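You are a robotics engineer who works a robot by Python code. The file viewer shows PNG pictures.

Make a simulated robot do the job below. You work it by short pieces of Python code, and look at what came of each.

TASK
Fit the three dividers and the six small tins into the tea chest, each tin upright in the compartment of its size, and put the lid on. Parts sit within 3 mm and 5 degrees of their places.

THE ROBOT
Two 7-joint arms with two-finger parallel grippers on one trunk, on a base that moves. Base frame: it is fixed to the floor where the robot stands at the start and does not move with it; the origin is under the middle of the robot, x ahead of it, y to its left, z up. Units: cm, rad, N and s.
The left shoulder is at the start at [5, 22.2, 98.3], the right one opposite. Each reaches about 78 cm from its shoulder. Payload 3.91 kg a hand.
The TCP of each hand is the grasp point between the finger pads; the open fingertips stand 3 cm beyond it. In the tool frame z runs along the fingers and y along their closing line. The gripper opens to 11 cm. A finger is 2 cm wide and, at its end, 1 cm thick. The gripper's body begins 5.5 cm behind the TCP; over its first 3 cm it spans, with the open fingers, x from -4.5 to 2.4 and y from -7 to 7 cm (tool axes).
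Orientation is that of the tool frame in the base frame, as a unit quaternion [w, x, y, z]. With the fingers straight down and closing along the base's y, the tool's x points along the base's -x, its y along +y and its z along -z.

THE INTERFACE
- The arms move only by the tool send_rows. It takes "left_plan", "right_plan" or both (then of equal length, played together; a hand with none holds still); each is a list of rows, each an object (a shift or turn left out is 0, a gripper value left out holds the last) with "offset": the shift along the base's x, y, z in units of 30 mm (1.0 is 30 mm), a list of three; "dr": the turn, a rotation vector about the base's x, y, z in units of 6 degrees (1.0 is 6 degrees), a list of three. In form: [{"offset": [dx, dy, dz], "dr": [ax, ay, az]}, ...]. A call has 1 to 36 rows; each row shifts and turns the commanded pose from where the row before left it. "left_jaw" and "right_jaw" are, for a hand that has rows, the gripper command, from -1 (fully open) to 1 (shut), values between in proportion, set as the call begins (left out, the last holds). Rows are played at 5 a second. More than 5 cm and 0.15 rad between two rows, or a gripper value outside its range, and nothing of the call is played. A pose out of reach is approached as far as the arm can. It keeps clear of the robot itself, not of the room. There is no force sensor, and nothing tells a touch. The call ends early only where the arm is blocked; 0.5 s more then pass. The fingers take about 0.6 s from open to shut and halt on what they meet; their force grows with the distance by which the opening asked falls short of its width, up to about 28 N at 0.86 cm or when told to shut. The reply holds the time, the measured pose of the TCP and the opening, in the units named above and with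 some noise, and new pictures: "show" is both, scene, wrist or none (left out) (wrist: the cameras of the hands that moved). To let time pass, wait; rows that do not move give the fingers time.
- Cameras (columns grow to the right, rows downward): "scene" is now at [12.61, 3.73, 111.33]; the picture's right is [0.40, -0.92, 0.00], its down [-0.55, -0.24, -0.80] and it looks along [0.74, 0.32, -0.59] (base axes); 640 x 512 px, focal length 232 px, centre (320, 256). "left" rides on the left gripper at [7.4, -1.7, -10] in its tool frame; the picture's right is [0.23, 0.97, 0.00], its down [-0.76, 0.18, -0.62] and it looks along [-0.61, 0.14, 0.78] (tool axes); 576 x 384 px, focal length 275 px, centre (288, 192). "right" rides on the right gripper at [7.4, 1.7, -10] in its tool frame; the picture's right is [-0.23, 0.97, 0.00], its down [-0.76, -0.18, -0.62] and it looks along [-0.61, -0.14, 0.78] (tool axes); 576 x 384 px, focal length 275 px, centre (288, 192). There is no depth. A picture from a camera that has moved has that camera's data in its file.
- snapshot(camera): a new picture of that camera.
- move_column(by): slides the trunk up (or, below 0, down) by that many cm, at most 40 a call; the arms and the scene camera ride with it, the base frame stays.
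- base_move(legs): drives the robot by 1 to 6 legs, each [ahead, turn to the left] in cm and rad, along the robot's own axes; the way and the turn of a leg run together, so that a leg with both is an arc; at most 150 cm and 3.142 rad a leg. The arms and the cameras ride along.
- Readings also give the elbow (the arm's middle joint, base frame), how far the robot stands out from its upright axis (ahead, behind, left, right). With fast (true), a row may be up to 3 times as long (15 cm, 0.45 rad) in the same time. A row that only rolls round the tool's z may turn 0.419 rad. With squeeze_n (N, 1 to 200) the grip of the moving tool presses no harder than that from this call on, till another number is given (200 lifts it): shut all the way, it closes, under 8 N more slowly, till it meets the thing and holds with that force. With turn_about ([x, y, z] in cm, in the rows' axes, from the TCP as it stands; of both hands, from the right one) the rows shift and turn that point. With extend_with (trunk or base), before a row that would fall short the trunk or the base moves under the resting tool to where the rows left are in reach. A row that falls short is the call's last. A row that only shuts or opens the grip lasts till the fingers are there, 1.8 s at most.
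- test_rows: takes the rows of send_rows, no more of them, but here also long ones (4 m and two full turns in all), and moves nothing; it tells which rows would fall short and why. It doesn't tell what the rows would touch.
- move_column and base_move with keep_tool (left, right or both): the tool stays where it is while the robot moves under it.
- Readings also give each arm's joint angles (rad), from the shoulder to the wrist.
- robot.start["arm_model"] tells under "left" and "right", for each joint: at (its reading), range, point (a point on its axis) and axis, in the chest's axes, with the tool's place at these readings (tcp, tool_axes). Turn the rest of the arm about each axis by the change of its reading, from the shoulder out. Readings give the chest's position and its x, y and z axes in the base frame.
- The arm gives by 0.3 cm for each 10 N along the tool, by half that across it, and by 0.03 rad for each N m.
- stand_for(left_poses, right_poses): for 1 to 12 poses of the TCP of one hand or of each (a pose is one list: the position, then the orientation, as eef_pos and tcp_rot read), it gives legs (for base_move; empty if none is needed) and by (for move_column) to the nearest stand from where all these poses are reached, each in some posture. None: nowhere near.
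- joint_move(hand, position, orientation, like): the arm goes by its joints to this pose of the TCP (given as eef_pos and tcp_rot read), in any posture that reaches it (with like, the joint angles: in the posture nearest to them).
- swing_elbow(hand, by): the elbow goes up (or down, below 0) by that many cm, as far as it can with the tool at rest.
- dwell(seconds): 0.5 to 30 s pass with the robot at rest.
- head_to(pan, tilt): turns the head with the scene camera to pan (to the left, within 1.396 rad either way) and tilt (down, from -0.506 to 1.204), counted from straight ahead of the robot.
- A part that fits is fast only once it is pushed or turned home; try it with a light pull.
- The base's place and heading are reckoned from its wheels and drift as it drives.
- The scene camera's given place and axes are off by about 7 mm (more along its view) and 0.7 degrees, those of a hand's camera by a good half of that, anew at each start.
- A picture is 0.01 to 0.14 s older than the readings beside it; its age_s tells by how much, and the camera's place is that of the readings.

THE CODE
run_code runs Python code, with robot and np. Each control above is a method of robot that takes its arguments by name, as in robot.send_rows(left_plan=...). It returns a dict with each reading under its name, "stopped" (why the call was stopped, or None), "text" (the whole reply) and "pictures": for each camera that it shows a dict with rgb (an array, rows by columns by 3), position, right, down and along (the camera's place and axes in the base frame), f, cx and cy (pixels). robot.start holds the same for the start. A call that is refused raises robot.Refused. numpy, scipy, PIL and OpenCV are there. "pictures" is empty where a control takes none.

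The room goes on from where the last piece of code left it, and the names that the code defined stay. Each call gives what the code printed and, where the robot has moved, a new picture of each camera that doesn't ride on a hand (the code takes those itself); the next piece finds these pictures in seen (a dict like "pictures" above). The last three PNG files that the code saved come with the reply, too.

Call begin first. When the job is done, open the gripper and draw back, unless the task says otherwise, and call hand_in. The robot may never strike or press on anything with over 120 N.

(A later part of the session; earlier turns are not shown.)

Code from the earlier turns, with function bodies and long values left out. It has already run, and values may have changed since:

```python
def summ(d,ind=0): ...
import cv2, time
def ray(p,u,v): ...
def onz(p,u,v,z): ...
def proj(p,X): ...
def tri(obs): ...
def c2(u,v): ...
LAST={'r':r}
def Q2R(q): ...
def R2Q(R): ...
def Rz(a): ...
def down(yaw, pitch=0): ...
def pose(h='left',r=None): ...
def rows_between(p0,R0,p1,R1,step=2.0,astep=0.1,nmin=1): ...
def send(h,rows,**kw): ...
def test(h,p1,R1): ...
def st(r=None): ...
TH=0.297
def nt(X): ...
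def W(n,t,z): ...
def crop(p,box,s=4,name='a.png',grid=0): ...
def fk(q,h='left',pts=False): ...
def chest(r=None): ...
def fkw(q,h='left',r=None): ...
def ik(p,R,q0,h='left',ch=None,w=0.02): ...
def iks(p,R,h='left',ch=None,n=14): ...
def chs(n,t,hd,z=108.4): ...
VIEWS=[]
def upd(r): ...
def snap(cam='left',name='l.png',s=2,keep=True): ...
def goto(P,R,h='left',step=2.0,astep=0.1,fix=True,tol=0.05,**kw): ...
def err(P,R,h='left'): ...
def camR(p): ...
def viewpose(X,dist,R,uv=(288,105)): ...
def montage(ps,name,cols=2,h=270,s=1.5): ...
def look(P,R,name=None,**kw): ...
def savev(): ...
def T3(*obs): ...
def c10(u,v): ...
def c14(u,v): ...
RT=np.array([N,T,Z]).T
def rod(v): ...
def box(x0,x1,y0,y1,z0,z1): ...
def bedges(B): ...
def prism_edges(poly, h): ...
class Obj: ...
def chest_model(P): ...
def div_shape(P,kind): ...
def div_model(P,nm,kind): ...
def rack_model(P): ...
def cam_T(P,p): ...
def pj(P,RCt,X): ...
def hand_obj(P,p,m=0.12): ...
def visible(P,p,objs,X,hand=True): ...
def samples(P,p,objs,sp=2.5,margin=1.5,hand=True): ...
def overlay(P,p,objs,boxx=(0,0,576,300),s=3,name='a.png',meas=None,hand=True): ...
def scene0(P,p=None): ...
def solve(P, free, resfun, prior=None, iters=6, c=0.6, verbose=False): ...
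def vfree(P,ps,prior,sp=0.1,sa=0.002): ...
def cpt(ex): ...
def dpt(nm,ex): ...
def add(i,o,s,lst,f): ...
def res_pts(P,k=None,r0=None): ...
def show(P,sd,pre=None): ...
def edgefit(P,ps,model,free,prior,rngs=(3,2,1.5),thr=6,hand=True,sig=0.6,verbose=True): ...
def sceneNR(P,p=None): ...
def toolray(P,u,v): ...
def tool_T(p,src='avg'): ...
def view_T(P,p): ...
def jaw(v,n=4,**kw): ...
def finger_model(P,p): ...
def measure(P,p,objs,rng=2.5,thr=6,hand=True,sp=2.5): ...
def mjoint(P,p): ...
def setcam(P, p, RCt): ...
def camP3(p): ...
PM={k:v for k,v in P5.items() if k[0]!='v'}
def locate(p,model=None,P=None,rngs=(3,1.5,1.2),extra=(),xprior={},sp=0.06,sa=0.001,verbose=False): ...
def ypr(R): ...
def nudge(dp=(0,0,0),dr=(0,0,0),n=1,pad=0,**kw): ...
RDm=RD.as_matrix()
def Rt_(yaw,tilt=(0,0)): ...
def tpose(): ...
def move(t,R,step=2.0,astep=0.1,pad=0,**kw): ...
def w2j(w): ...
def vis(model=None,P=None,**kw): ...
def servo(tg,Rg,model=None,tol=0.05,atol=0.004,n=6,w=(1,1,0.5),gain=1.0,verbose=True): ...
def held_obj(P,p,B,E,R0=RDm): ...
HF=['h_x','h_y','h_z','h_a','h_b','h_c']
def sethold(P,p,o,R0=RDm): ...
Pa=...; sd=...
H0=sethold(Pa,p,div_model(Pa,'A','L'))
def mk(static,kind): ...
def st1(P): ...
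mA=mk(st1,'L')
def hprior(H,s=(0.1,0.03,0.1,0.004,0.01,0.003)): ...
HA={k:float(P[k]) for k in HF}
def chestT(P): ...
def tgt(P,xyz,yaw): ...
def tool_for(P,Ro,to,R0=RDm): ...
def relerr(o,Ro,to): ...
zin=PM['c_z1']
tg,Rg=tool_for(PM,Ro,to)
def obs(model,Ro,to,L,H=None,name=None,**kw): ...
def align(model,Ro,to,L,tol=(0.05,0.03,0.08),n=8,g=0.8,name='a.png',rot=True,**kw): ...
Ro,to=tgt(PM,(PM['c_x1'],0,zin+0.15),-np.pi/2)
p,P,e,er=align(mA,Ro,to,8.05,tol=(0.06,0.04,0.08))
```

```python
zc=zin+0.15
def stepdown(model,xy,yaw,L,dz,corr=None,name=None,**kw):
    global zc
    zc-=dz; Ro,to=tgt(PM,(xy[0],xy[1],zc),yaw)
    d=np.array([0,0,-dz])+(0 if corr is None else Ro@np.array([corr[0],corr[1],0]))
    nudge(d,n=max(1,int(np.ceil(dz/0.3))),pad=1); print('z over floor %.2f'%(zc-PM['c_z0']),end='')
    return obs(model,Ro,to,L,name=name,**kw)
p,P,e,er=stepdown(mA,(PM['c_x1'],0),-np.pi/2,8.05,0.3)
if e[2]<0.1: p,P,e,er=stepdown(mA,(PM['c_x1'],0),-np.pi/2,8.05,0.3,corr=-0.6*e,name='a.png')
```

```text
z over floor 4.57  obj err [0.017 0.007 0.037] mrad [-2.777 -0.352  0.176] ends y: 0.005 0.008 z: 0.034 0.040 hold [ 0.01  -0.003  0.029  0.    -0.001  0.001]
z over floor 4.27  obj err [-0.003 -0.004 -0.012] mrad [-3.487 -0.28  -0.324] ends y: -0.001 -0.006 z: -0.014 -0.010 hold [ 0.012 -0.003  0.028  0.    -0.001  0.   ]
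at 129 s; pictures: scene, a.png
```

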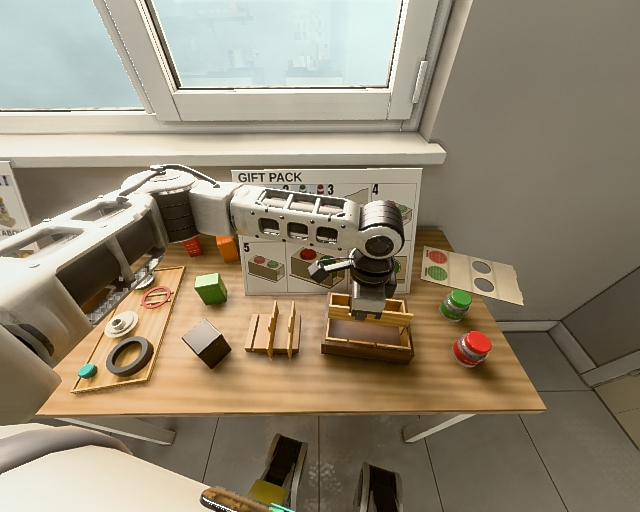

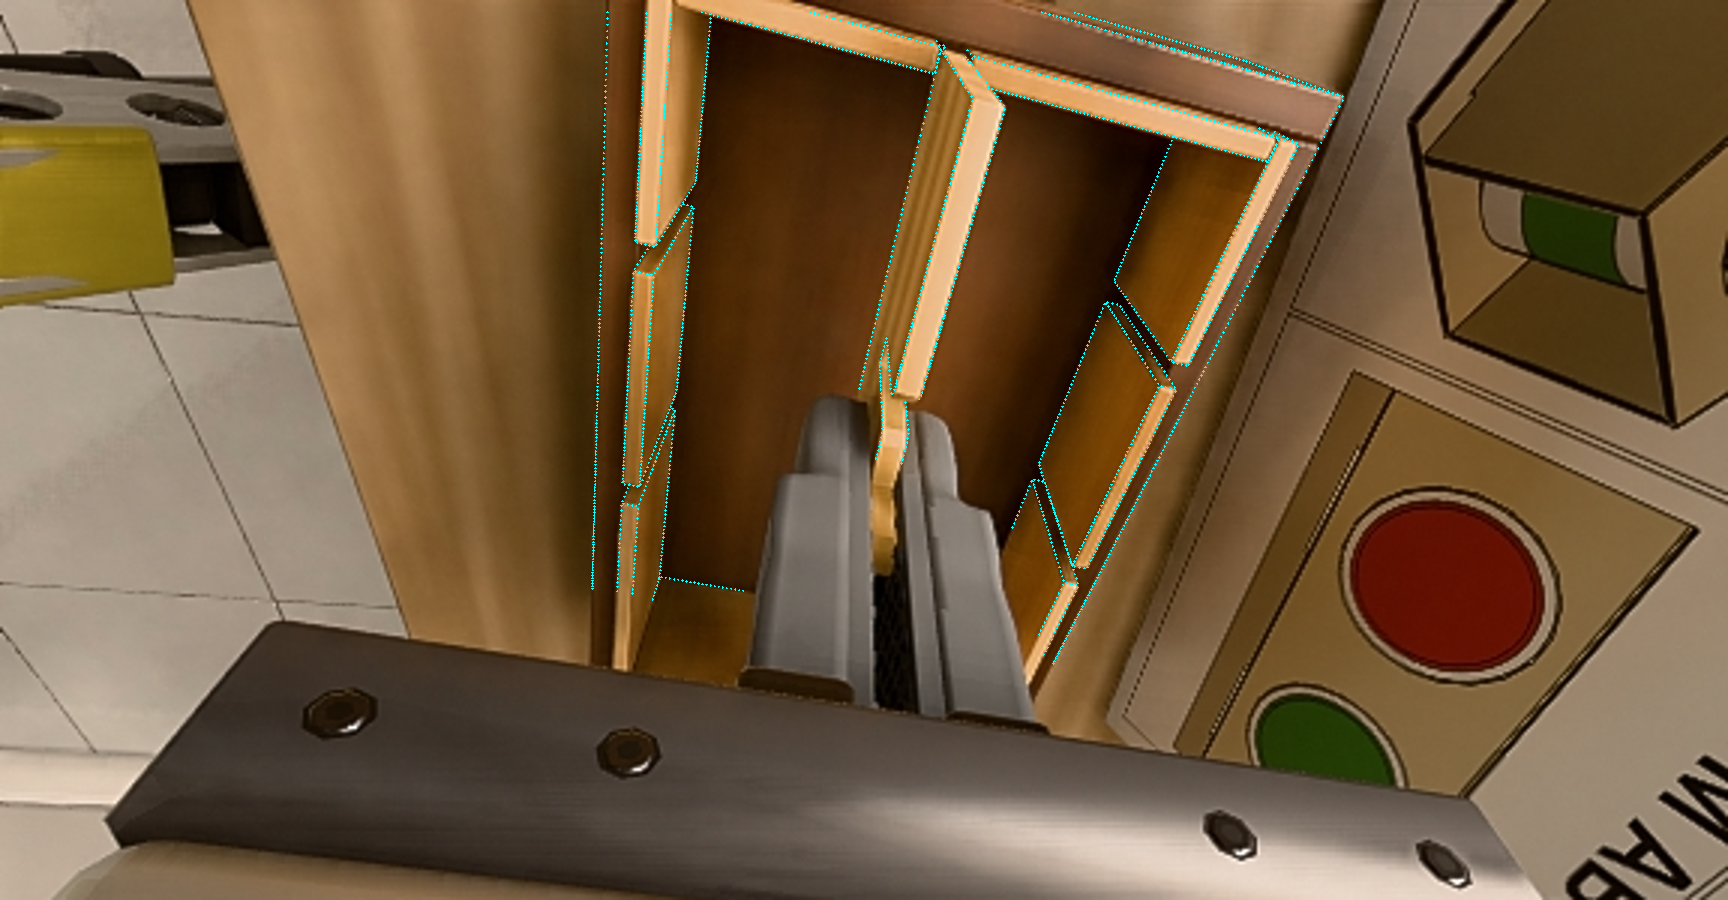

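```python
def descend(model,xy,yaw,L,steps,e,zlim=0.15,**kw):
    for dz in steps:
        p,P,e,er=stepdown(model,xy,yaw,L,dz,corr=-0.5*e,**kw)
        if e[2]>zlim or abs(er[1])>0.012 or abs(er[0])>0.015: print('HALT'); break
    overlay(P,p,model(P,p),name='a.png'); return p,P,e,er
p,P,e,er=descend(mA,(PM['c_x1'],0),-np.pi/2,8.05,[0.25,0.3,0.3,0.5,0.6,0.6,0.6,0.6,0.35],e)
```

```text
z over floor 4.02  obj err [-0.01  -0.012  0.013] mrad [-3.166 -0.062 -0.382] ends y: -0.009 -0.015 z: 0.013 0.014 hold [ 0.011 -0.003  0.029  0.    -0.001  0.001]
z over floor 3.72  obj err [ 0.011 -0.067 -0.383] mrad [-3.078  0.747  0.758] ends y: -0.073 -0.061 z: -0.377 -0.389 hold [ 0.011 -0.004  0.027  0.    -0.001  0.001]
z over floor 3.42  obj err [-0.027 -0.022  0.12 ] mrad [-2.481 -1.745 -0.919] ends y: -0.015 -0.029 z: 0.106 0.134 hold [ 0.007 -0.005  0.026  0.001 -0.001  0.   ]
z over floor 2.92  obj err [-0.01   0.052  0.034] mrad [-3.22  -1.265 -0.459] ends y: 0.056 0.048 z: 0.024 0.044 hold [ 0.016 -0.006  0.026  0.001 -0.001  0.001]
z over floor 2.32  obj err [-0.051  0.026  0.039] mrad [-3.051 -1.63  -0.43 ] ends y: 0.029 0.022 z: 0.026 0.052 hold [ 0.014 -0.004  0.027  0.001 -0.001  0.001]
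z over floor 1.72  obj err [-0.043  0.032 -0.017] mrad [-2.699 -0.98  -0.628] ends y: 0.037 0.027 z: -0.025 -0.009 hold [ 0.007 -0.002  0.027  0.    -0.001  0.001]
z over floor 1.12  obj err [-0.029  0.025 -0.042] mrad [-3.023 -1.066 -0.471] ends y: 0.029 0.022 z: -0.050 -0.033 hold [-0.007 -0.002  0.031  0.    -0.001  0.   ]
z over floor 0.52  obj err [ 0.031  0.016 -0.002] mrad [-3.026 -0.562 -0.213] ends y: 0.017 0.014 z: -0.007 0.002 hold [ 0.005 -0.005  0.028  0.001 -0.001  0.   ]
z over floor 0.17  obj err [ 0.114 -0.038  0.083] mrad [-3.269 -0.283  0.513] ends y: -0.042 -0.034 z: 0.081 0.085 hold [ 0.006 -0.006  0.026  0.001 -0.001  0.   ]
at 135 s; pictures: scene, a.png
```

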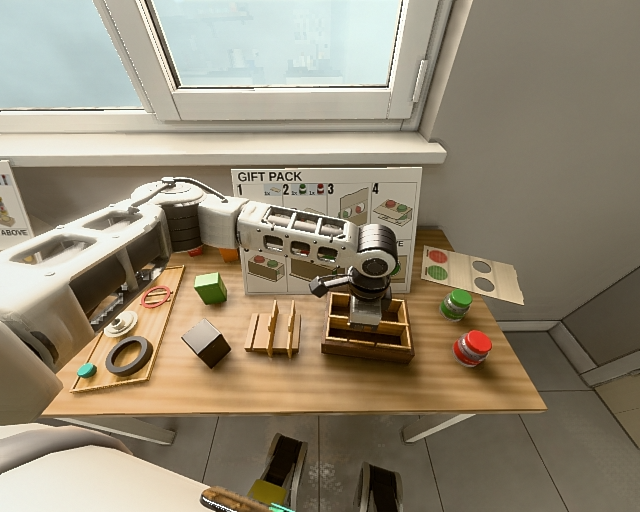

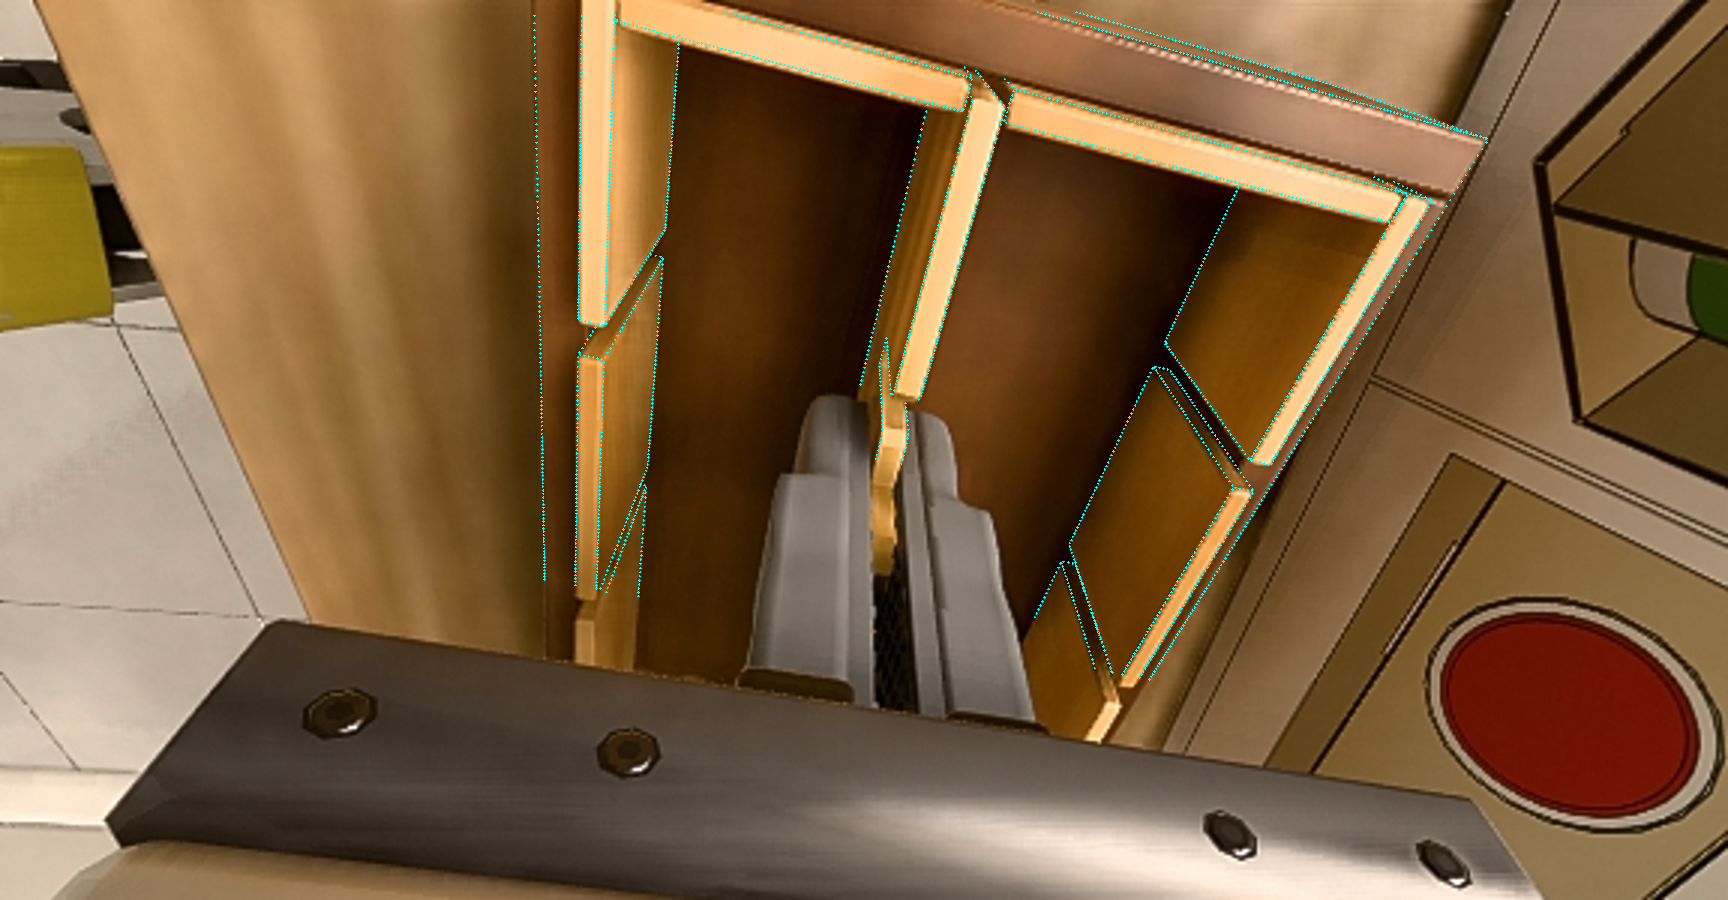

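```python
p,P,e,er=stepdown(mA,(PM['c_x1'],0),-np.pi/2,8.05,0.2,corr=-0.7*e); print(LAST['r']['chest position'])
p,P,e,er=stepdown(mA,(PM['c_x1'],0),-np.pi/2,8.05,0.15,corr=-0.5*e); print(LAST['r']['chest position'])
p,P,e,er=stepdown(mA,(PM['c_x1'],0),-np.pi/2,8.05,0.1,name='a.png'); print(LAST['r']['chest position'])
```

```text
z over floor -0.03  obj err [ 0.017 -0.08  -0.127] mrad [-0.765 -2.83   0.485] ends y: -0.084 -0.076 z: -0.149 -0.104 hold [-0.001  0.     0.028  0.    -0.001  0.   ]
[35.15, 3.23, 113.17]
z over floor -0.18  obj err [ 0.015 -0.009 -0.101] mrad [-1.191 -2.878 -0.408] ends y: -0.006 -0.012 z: -0.124 -0.077 hold [-0.003  0.001  0.029  0.    -0.001  0.   ]
[35.14, 3.23, 113.17]
z over floor -0.28  obj err [ 0.014 -0.005  0.   ] mrad [-0.941 -2.619  0.079] ends y: -0.005 -0.004 z: -0.021 0.022 hold [-0.002  0.001  0.028  0.    -0.001  0.   ]
[35.13, 3.23, 113.17]
at 136 s; pictures: scene, a.png
```

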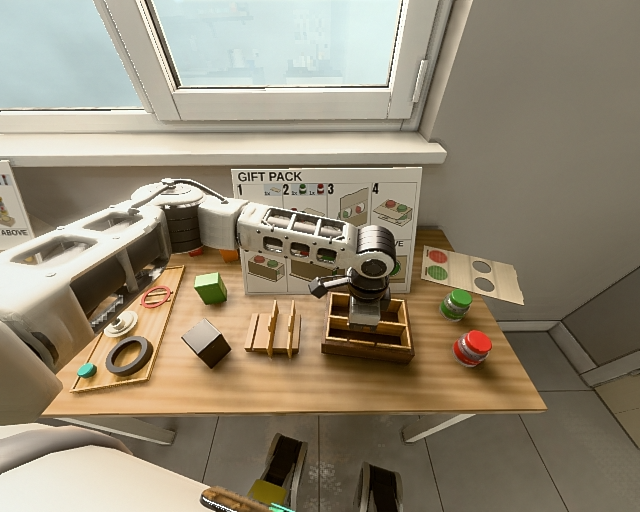

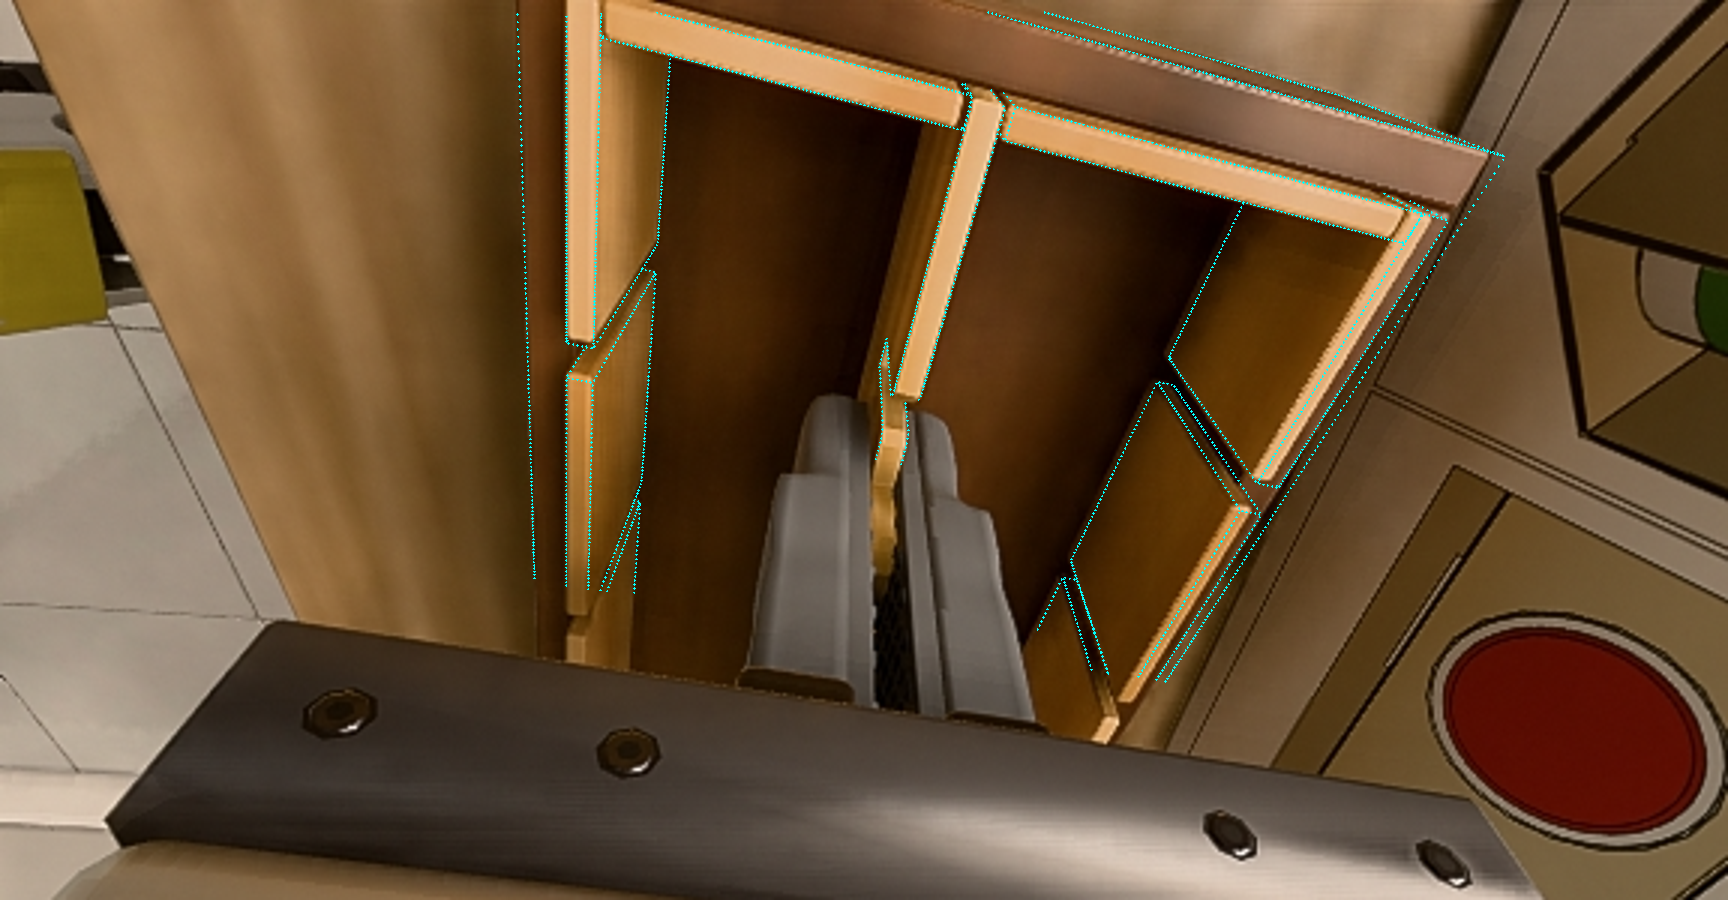

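```python
def score(MS,P,model):
    tot=0;n0=0
    for m in MS:
        E=np.concatenate([o.edges() for o in model(P,m['p'])]);X=E[m['ei'],0]+m['ss'][:,None]*(E[m['ei'],1]-E[m['ei'],0])
        r=((pj(P,cam_T(P,m['p']),X)-m['m'])*m['n']).sum(1); tot+=(np.exp(-(r/0.5)**2)*np.minimum(m['g']/25,1)).sum(); n0+=m['n0']
    return tot/max(n0,1)
def locate(p,model=None,P=None,rngs=(3,2,1.2),extra=(),xprior={},sp=0.1,sa=0.002,verbose=False,starts=((0,0,0),)):
    model=model or sceneNR; best=None
    for s in starts:
        Q=dict(P or PM);pr=dict(xprior);f=vfree(Q,[p],pr,sp,sa)+list(extra)
        for a,x in zip('xyz',s): Q['v%d_%s'%(p['id'],a)]=x
        Q,sd,MS=edgefit(Q,[p],model,f,pr,rngs=rngs,verbose=verbose); sc=score(MS,Q,model); Q['score']=sc
        if best is None or sc>best[0]: best=(sc,Q,sd,MS)
    return best[1:]
ZS=((0,0,0),(0,0,0.2),(0,0,0.4))
Ro,to=tgt(PM,(PM['c_x1'],0,PM['c_z0']),-np.pi/2)
for p in VIEWS[-6:]:
    P,sd,MS=locate(p,mA,extra=HF,xprior=hprior(PM,(0.05,0.02,0.05,0.002,0.005,0.002)),starts=ZS,sp=0.2)
    print(p['id'],relerr(mA(P,p)[-1],Ro,to),'%.3f'%P['score'],np.array([P['v%d_%s'%(p['id'],a)] for a in 'xyzabc']))
overlay(P,p,mA(P,p))
```

```text
57 (array([-0.022,  0.025,  1.09 ]), array([-0.003, -0.003, -0.001])) 0.649 [ 0.106 -0.003  0.031 -0.003 -0.    -0.001]
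58 (array([0.036, 0.016, 0.526]), array([-0.003, -0.002, -0.   ])) 0.660 [ 0.11  -0.044 -0.039 -0.002 -0.    -0.001]
59 (array([ 0.139, -0.036,  0.236]), array([-0.003,  0.004,  0.001])) 0.516 [ 0.095 -0.036 -0.086  0.005 -0.001  0.001]
60 (array([ 0.023, -0.074, -0.149]), array([ 0.   , -0.004,  0.001])) 0.485 [ 0.108 -0.005 -0.14  -0.002 -0.002  0.001]
61 (array([ 0.006,  0.033, -0.06 ]), array([-0.002, -0.004, -0.002])) 0.651 [ 0.117 -0.007  0.112 -0.003  0.    -0.001]
62 (array([ 0.005,  0.038, -0.061]), array([-0.002, -0.004, -0.001])) 0.650 [ 0.119 -0.009  0.109 -0.003  0.    -0.001]
at 136 s; pictures: a.png
```

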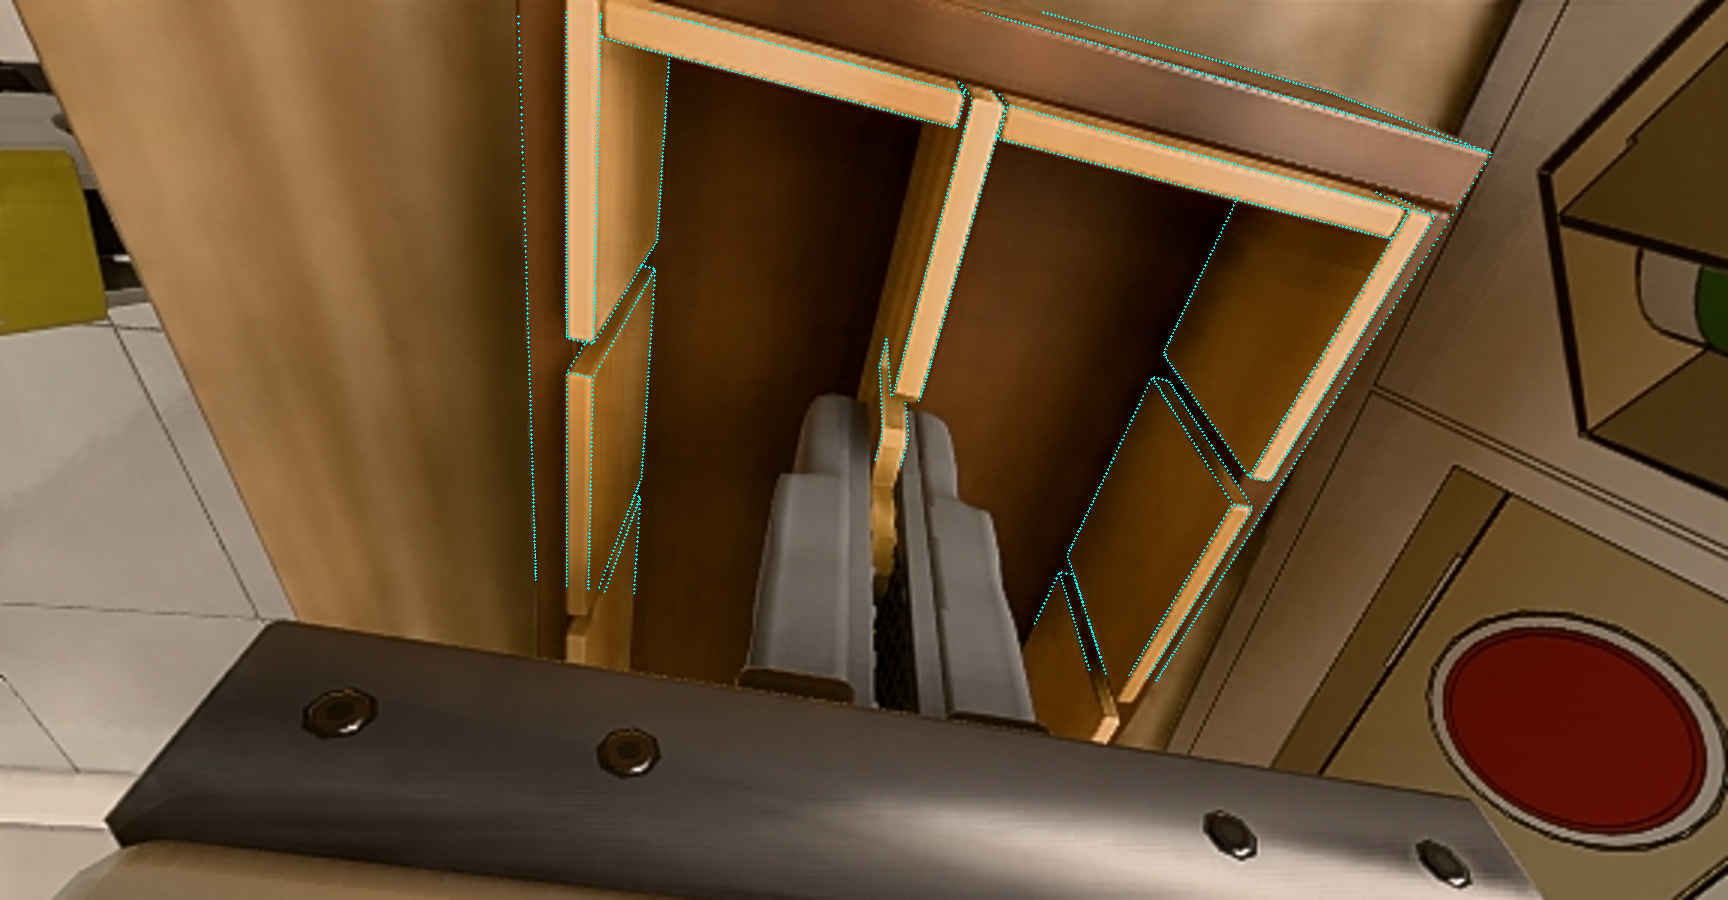

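```python
print(jaw(w2j(1.6),n=5)); nudge((0,0,3),n=4); nudge((0,0,7),n=4,pad=1)
def inchest(P,nm,x,y,yaw):
    Ro,to=tgt(P,(x,y,P['c_z0']),yaw); P.update({nm+'_n':to[0],nm+'_t':to[1],nm+'_z':to[2],nm+'_yaw':P['c_yaw']+yaw,nm+'_rx':0.,nm+'_ry':0.})
inchest(PM,'A',PM['c_x1'],0,-np.pi/2)
_loc=locate
def locate(p,model=None,P=None,good=0.6,starts=None,tries=6,**kw):
    rng=np.random.default_rng(1);best=None
    st_=list(starts or [(0,0,0)]); n0=len(st_); st_+=[(0.1,0,0),(0,0,0.15),(0,0,-0.15),(-0.1,0,0),(0,0.12,0),(0,-0.12,0)][:tries]
    for i,s in enumerate(st_):
        res=_loc(p,model,P,starts=[s],**kw)
        if best is None or res[0]['score']>best[0]['score']: best=res
        if i>=n0-1 and best[0]['score']>good: break
    return best
psA=[]
for tt,yaw,pitch in [((71.5,-17,93),-1.715,0),((73,-18,92),-0.5,-0.25),((70,-16,93),0.1,0)]:
    move(tt,RT.T@down(TH+yaw,pitch).as_matrix(),pad=2); p=snap(name=None); psA.append(p)
def refit(P,ps,model,keys,xprior={},rngs=(3,2,1.5),sp=0.05,sa=0.001,**kw):
    P=dict(P);pr=dict(xprior);f=vfree(P,ps,pr,sp,sa)+list(keys)
    P,sd,MS=edgefit(P,ps,model,f,pr,rngs=rngs,**kw); show(P,sd); print('scores',[round(score([m],P,model),2) for m in MS]); return P
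def adopt(P,keys): PM.update({k:float(P[k]) for k in keys})
CK=['c_n','c_t','c_yaw'];pk=lambda nm:[nm+'_'+k for k in 'n t z yaw'.split()]
P=refit(PM,psA,sceneNR,CK+pk('A')+pk('B')+pk('C')+['A_rx','A_ry'])
print(relerr(div_model(P,'A','L'),*tgt(P,(P['c_x1'],0,P['c_z0']),-np.pi/2)))
overlay(P,psA[1],sceneNR(P))
```

```text
1.64
rng 3 n 3046 of 3384 med|r| 0.121 inl 0.93
rng 2 n 3024 of 3359 med|r| 0.120 inl 0.95
rng 1.5 n 3058 of 3394 med|r| 0.117 inl 0.96
c_n=71.454(0.029), c_t=-18.388(0.030), c_yaw=-0.144(0.001), A_n=70.871(0.030), A_t=-18.292(0.036), A_z=77.071(0.023), A_yaw=-1.716(0.001), B_n=70.927(0.039), B_t=1.628(0.060), B_z=76.864(0.058), B_yaw=-0.029(0.002), C_n=70.788(0.035), C_t=-2.403(0.046), C_z=76.900(0.050), C_yaw=-0.030(0.002), A_rx=-0.002(0.001), A_ry=-0.001(0.004)
scores [np.float64(0.7), np.float64(0.75), np.float64(0.7)]
(array([-0.011,  0.014, -0.01 ]), array([-0.002, -0.001, -0.001]))
at 146 s; pictures: scene, a.png
```

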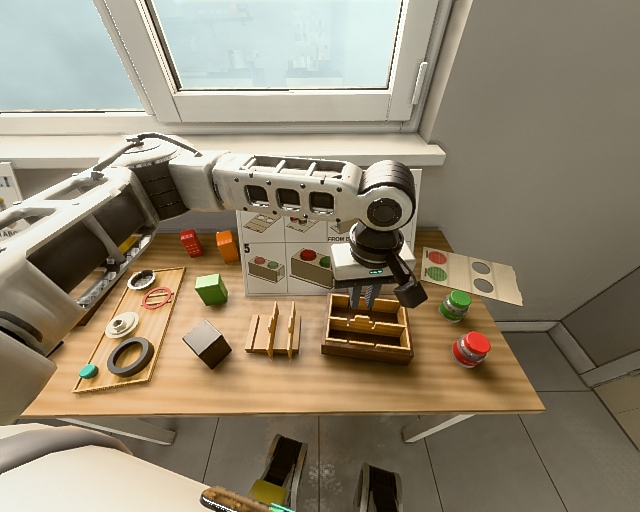

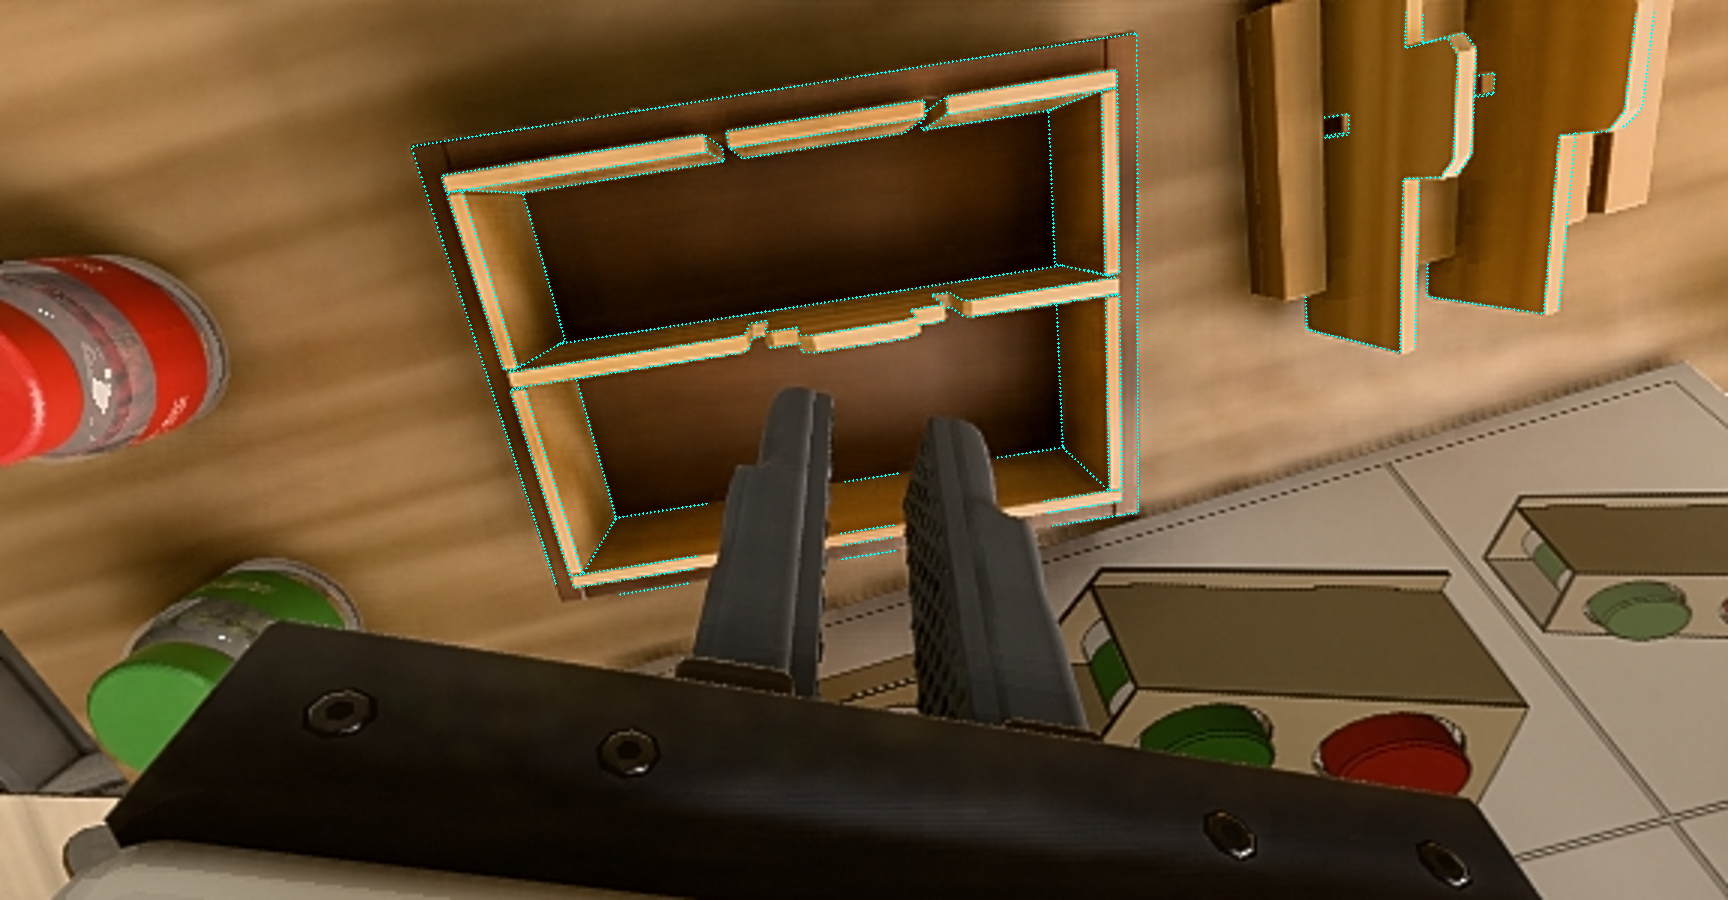

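```python
adopt(P,CK+pk('A'))
def pick_div(nm,gx):
    o=div_model(PM,nm,'S'); g=o.R@np.array([gx,0,2.5+2.93])+o.t; Rg=Rt_(PM[nm+'_yaw'])
    jaw(w2j(2.0)); move([g[0],g[1],92],Rg); move(g+[0,0,5],Rg,pad=1)
    servo(g+[0,0,5],Rg,tol=0.1,atol=0.006,gain=0.8)
    nudge((0,0,-5),n=5,pad=1)
    p,P,R,t=servo(g,Rg,tol=0.05,atol=0.0055,gain=0.8)
    overlay(P,p,sceneNR(P),name='a.png'); return p,P
p,P=pick_div('B',1.05); print(P['score'])
```

```text
err [ 0.057 -0.044  0.08 ] [-1.021  7.215  3.001]
  err [ 0.067 -0.064  0.095] [-0.482  7.439  3.386]
  err [-0.073  0.05  -0.017] [-1.051 -2.688 -5.365]
  err [0.016 0.034 0.03 ] [-1.481 -5.484 -5.281]
0.4922644112738918
at 152 s; pictures: scene, a.png
```

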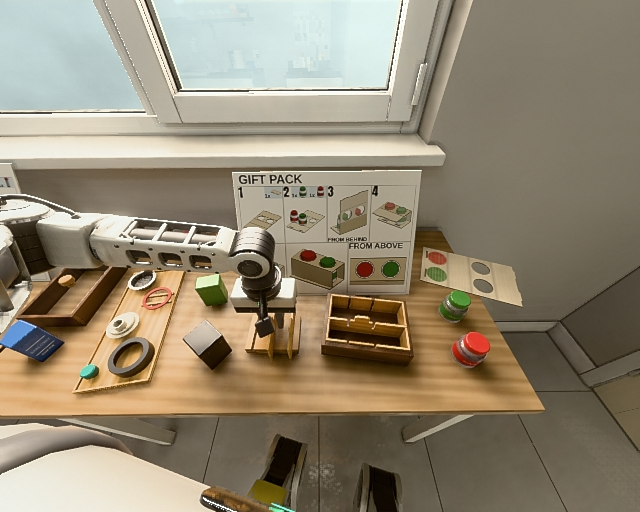

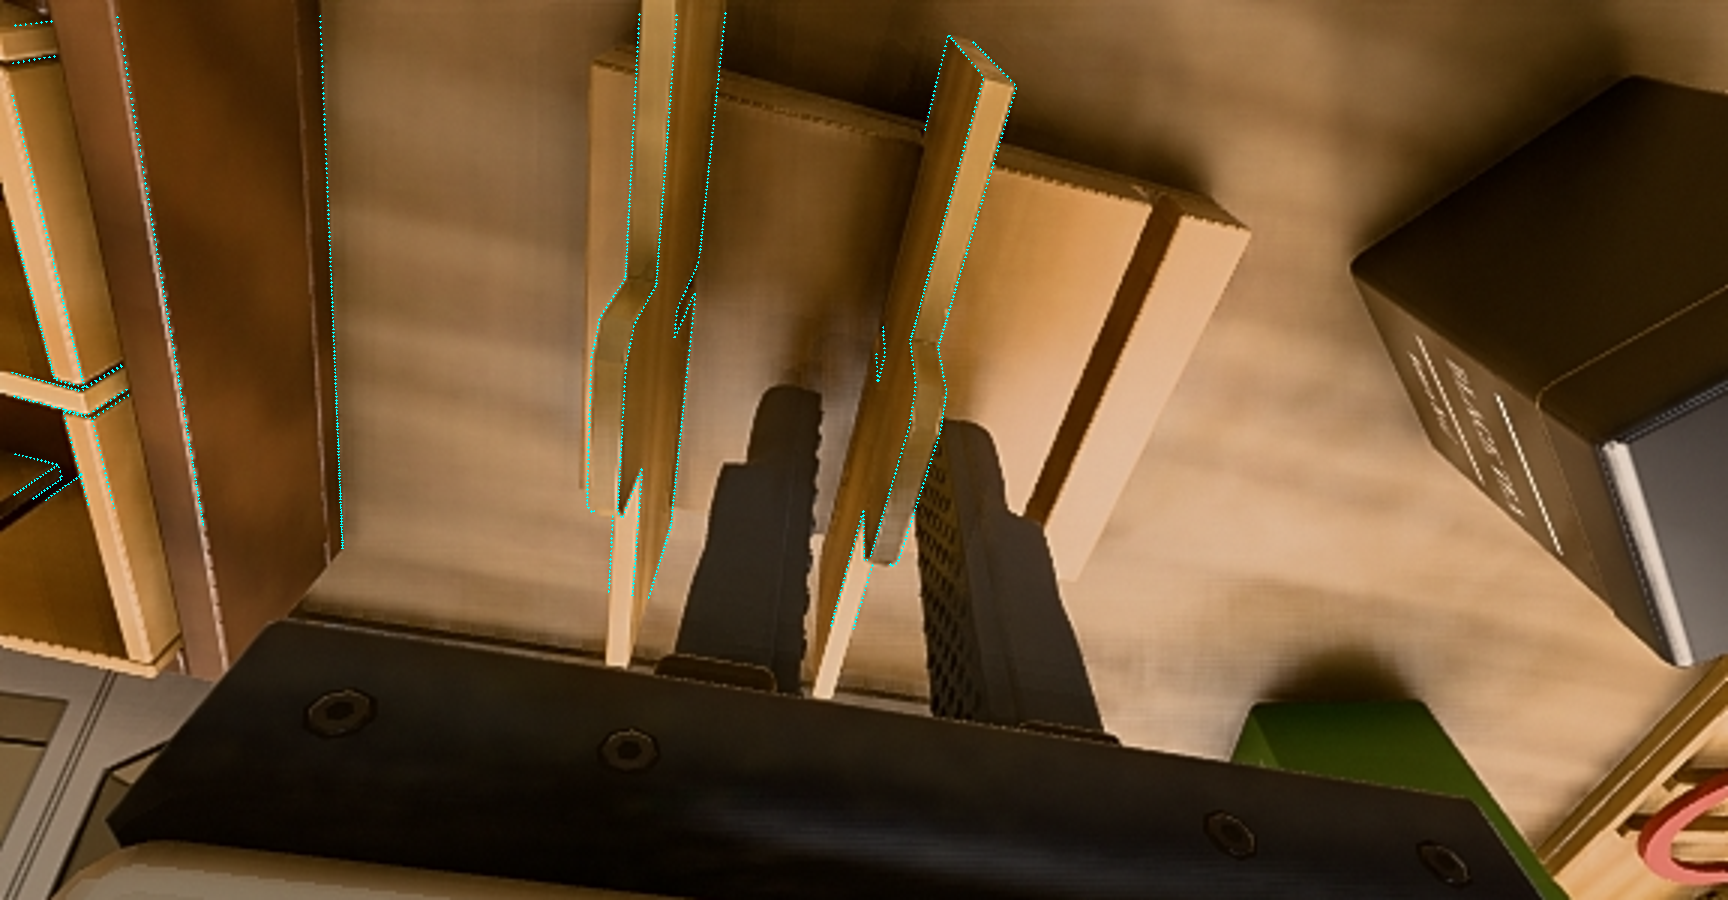

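```python
def grab_div(nm,static):
    print(jaw(1.0,n=6)); p=snap(name=None)
    Pa,sd,MS=locate(p,extra=[nm+'_'+k for k in 'n t z yaw rx ry'.split()],xprior={nm+'_z':(PM[nm+'_z'],0.03),nm+'_ry':(0,0.003),nm+'_rx':(0,0.005),nm+'_n':(PM[nm+'_n'],0.05)},good=0.45)
    H0=sethold(Pa,p,div_model(Pa,nm,'S')); print({k:round(float(v),4) for k,v in H0.items()})
    nudge((0,0,2.5),n=5); nudge((0,0,7),n=4,pad=1); PM.update(H0)
    H0=dict(H0,h_y=0.013,h_a=0.001,h_c=-0.001)
    m=mk(static,'S'); p,P,R,t=vis(m,extra=HF,xprior=hprior(H0,(0.1,0.02,0.1,0.002,0.01,0.002))); print({k:round(float(P[k]),4) for k in HF},P['score'])
    adopt(P,HF); overlay(P,p,m(P,p),name='b.png'); return m
def st2(P):
    r=rack_model(P); r.E=r.E[:0]; return [chest_model(P),div_model(P,'A','L'),div_model(P,'C','S'),r]
mB=grab_div('B',st2)
xy=(0,PM['c_y1'])
Ro,to=tgt(PM,(*xy,zin+1.0),0); tg,Rg=tool_for(PM,Ro,to); print(tg,ypr(Rg))
move([tg[0],tg[1],92],Rg,step=1.5,astep=0.08); move(tg+[0,0,1.5],Rg,step=1,pad=1)
Ro,to=tgt(PM,(*xy,zin+2.5),0)
p,P,e,er=obs(mB,Ro,to,5.4,name='a.png'); print(P['score'])
```

```text
0.35
{'h_x': 0.9846, 'h_y': -0.0123, 'h_z': 5.5134, 'h_a': 0.0011, 'h_b': -0.0056, 'h_c': 0.0039}
{'h_x': 0.9732, 'h_y': 0.023, 'h_z': 5.6459, 'h_a': 0.0005, 'h_b': -0.0038, 'h_c': 0.0001} 0.5774180957427101
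[ 72.211 -20.089  88.448] [ 0.001  0.004 -0.144]
  obj err [-0.078 -0.036 -0.003] mrad [-7.887  1.754 -6.307] ends y: -0.002 -0.070 z: 0.007 -0.012 hold [-0.005 -0.009  0.027  0.001 -0.001 -0.   ]
0.6441671207418479
at 161 s; pictures: scene, b.png, a.png
```

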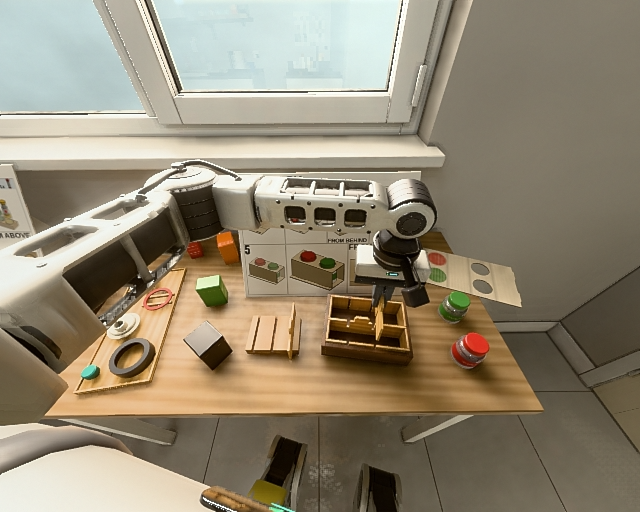

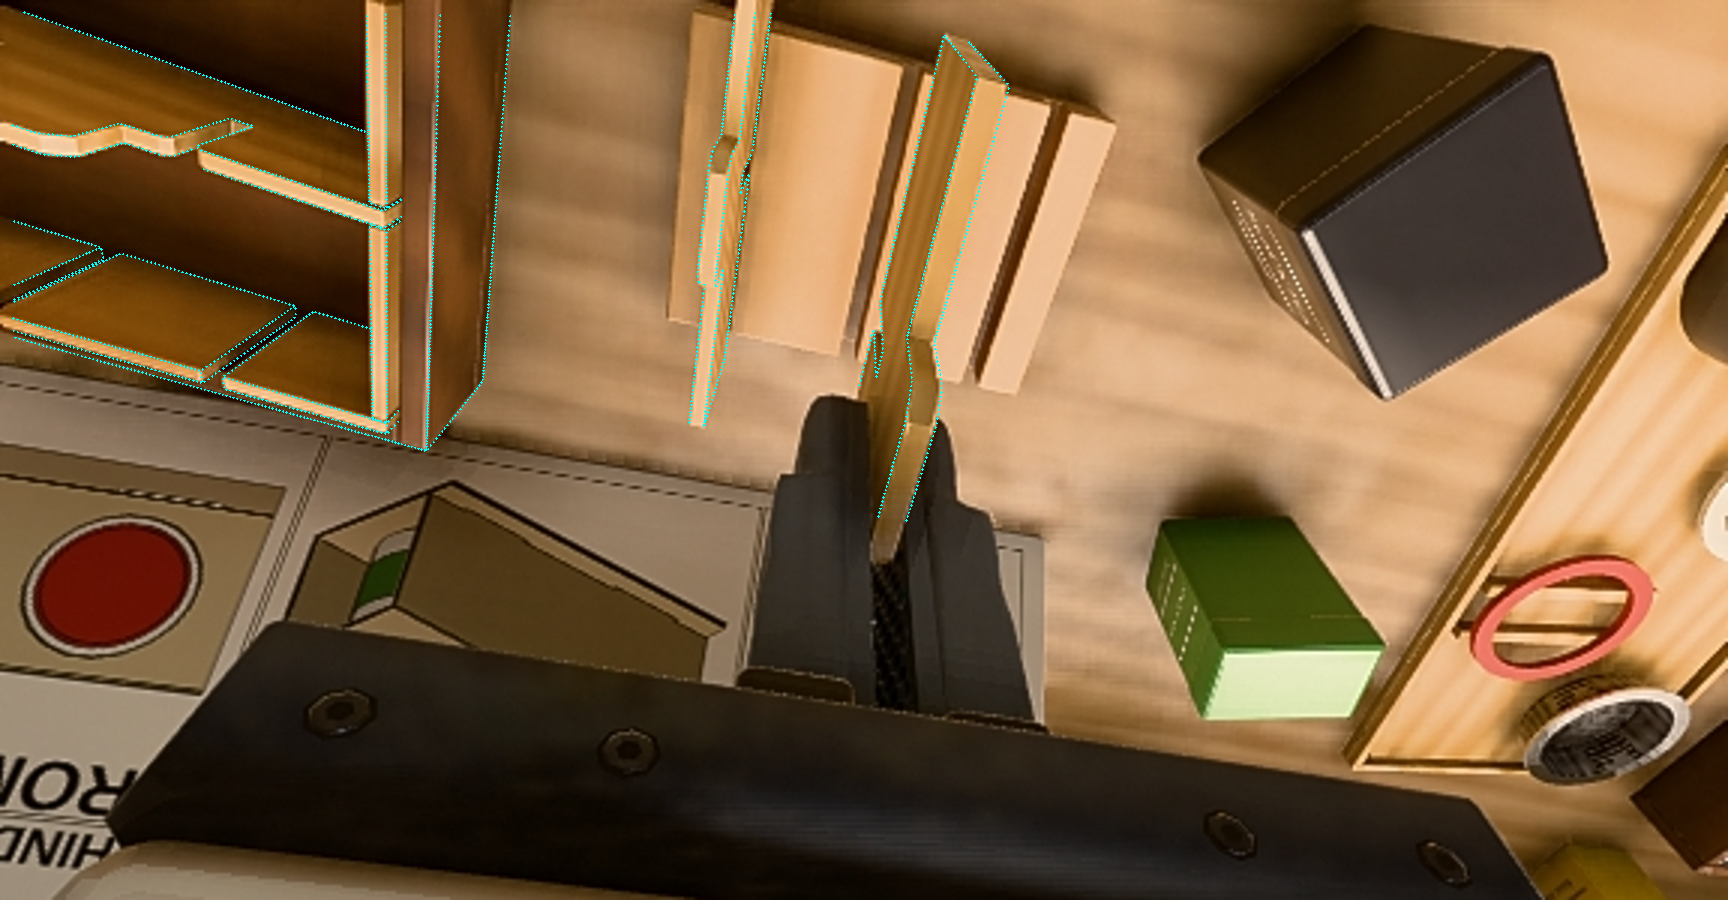

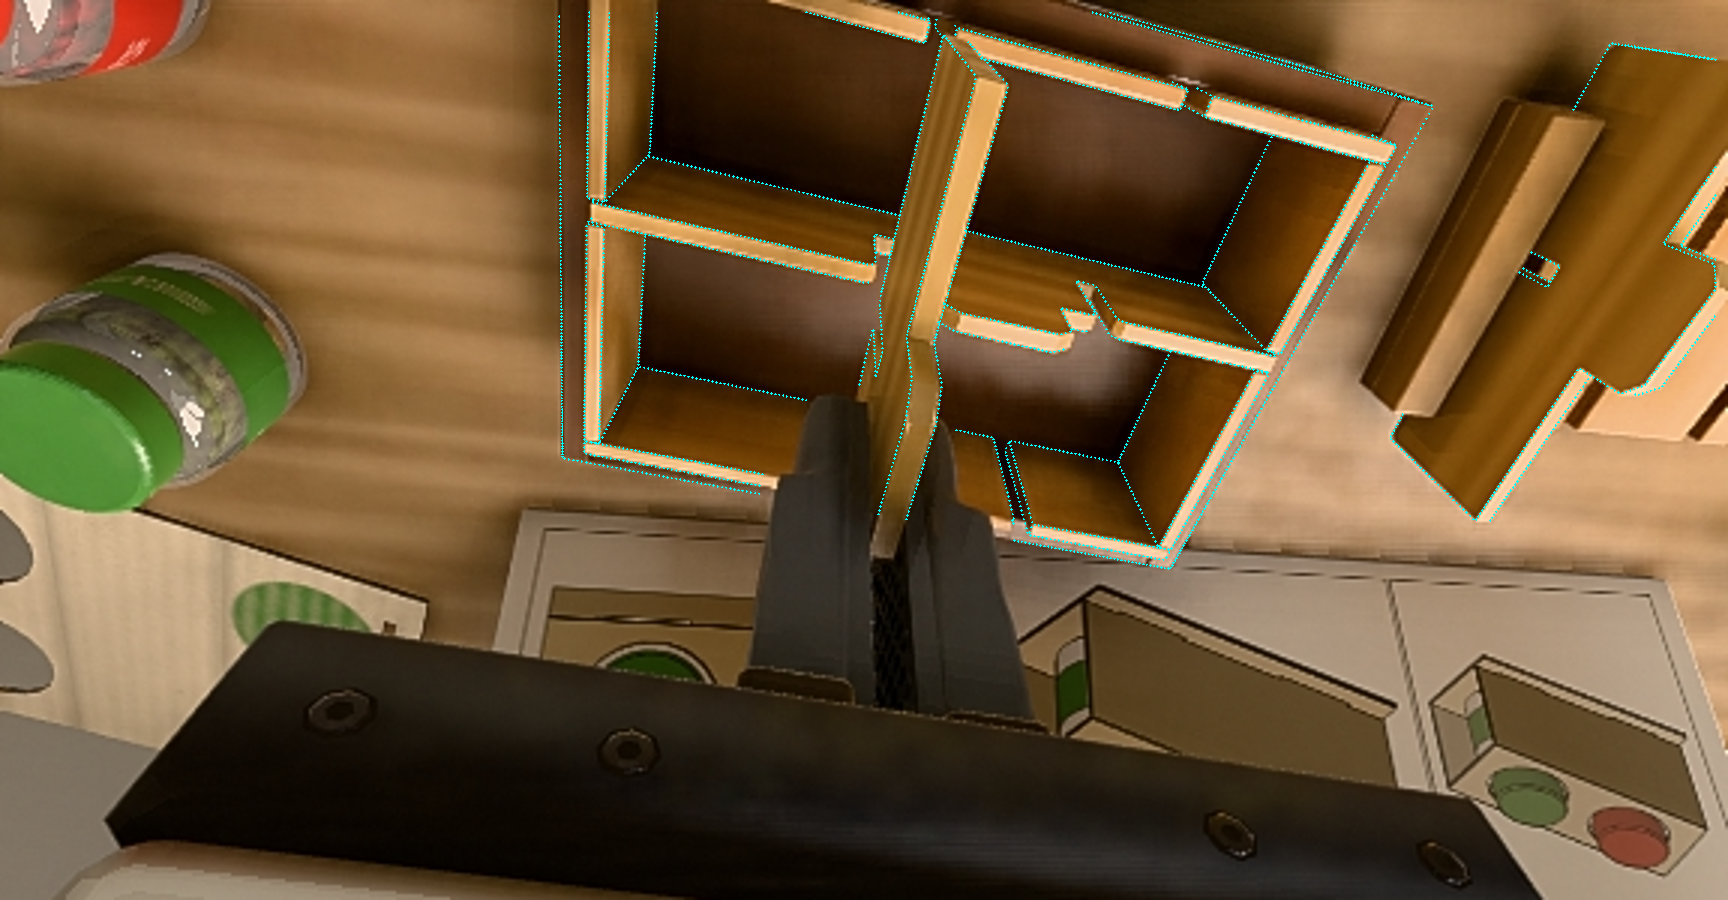

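```python
adopt(P,HF)
nudge(Ro@(-e)+[0,0,-1.5],Ro@(-er*0.8),n=3,pad=1)
Ro,to=tgt(PM,(*xy,zin+1.0),0); p,P,e,er=align(mB,Ro,to,5.4,tol=(0.08,0.07,0.1),n=4,name=None)
nudge((0,0,-0.85-e[2]),n=2,pad=1)
zc=zin+0.15;Ro,to=tgt(PM,(*xy,zc),0); p,P,e,er=align(mB,Ro,to,5.4,tol=(0.06,0.04,0.08)); print(P['score'])
```

```text
obj err [ 0.015 -0.001  0.047] mrad [0.831 2.564 2.369] ends y: -0.014 0.012 z: 0.061 0.033 hold [-0.001  0.003  0.027  0.001 -0.001 -0.   ]
  obj err [ 0.025 -0.025  0.06 ] mrad [1.304 3.737 0.307] ends y: -0.027 -0.023 z: 0.080 0.040 hold [-0.001  0.003  0.028  0.001 -0.001 -0.   ]
0.5449297700248734
at 163 s; pictures: scene, a.png
```

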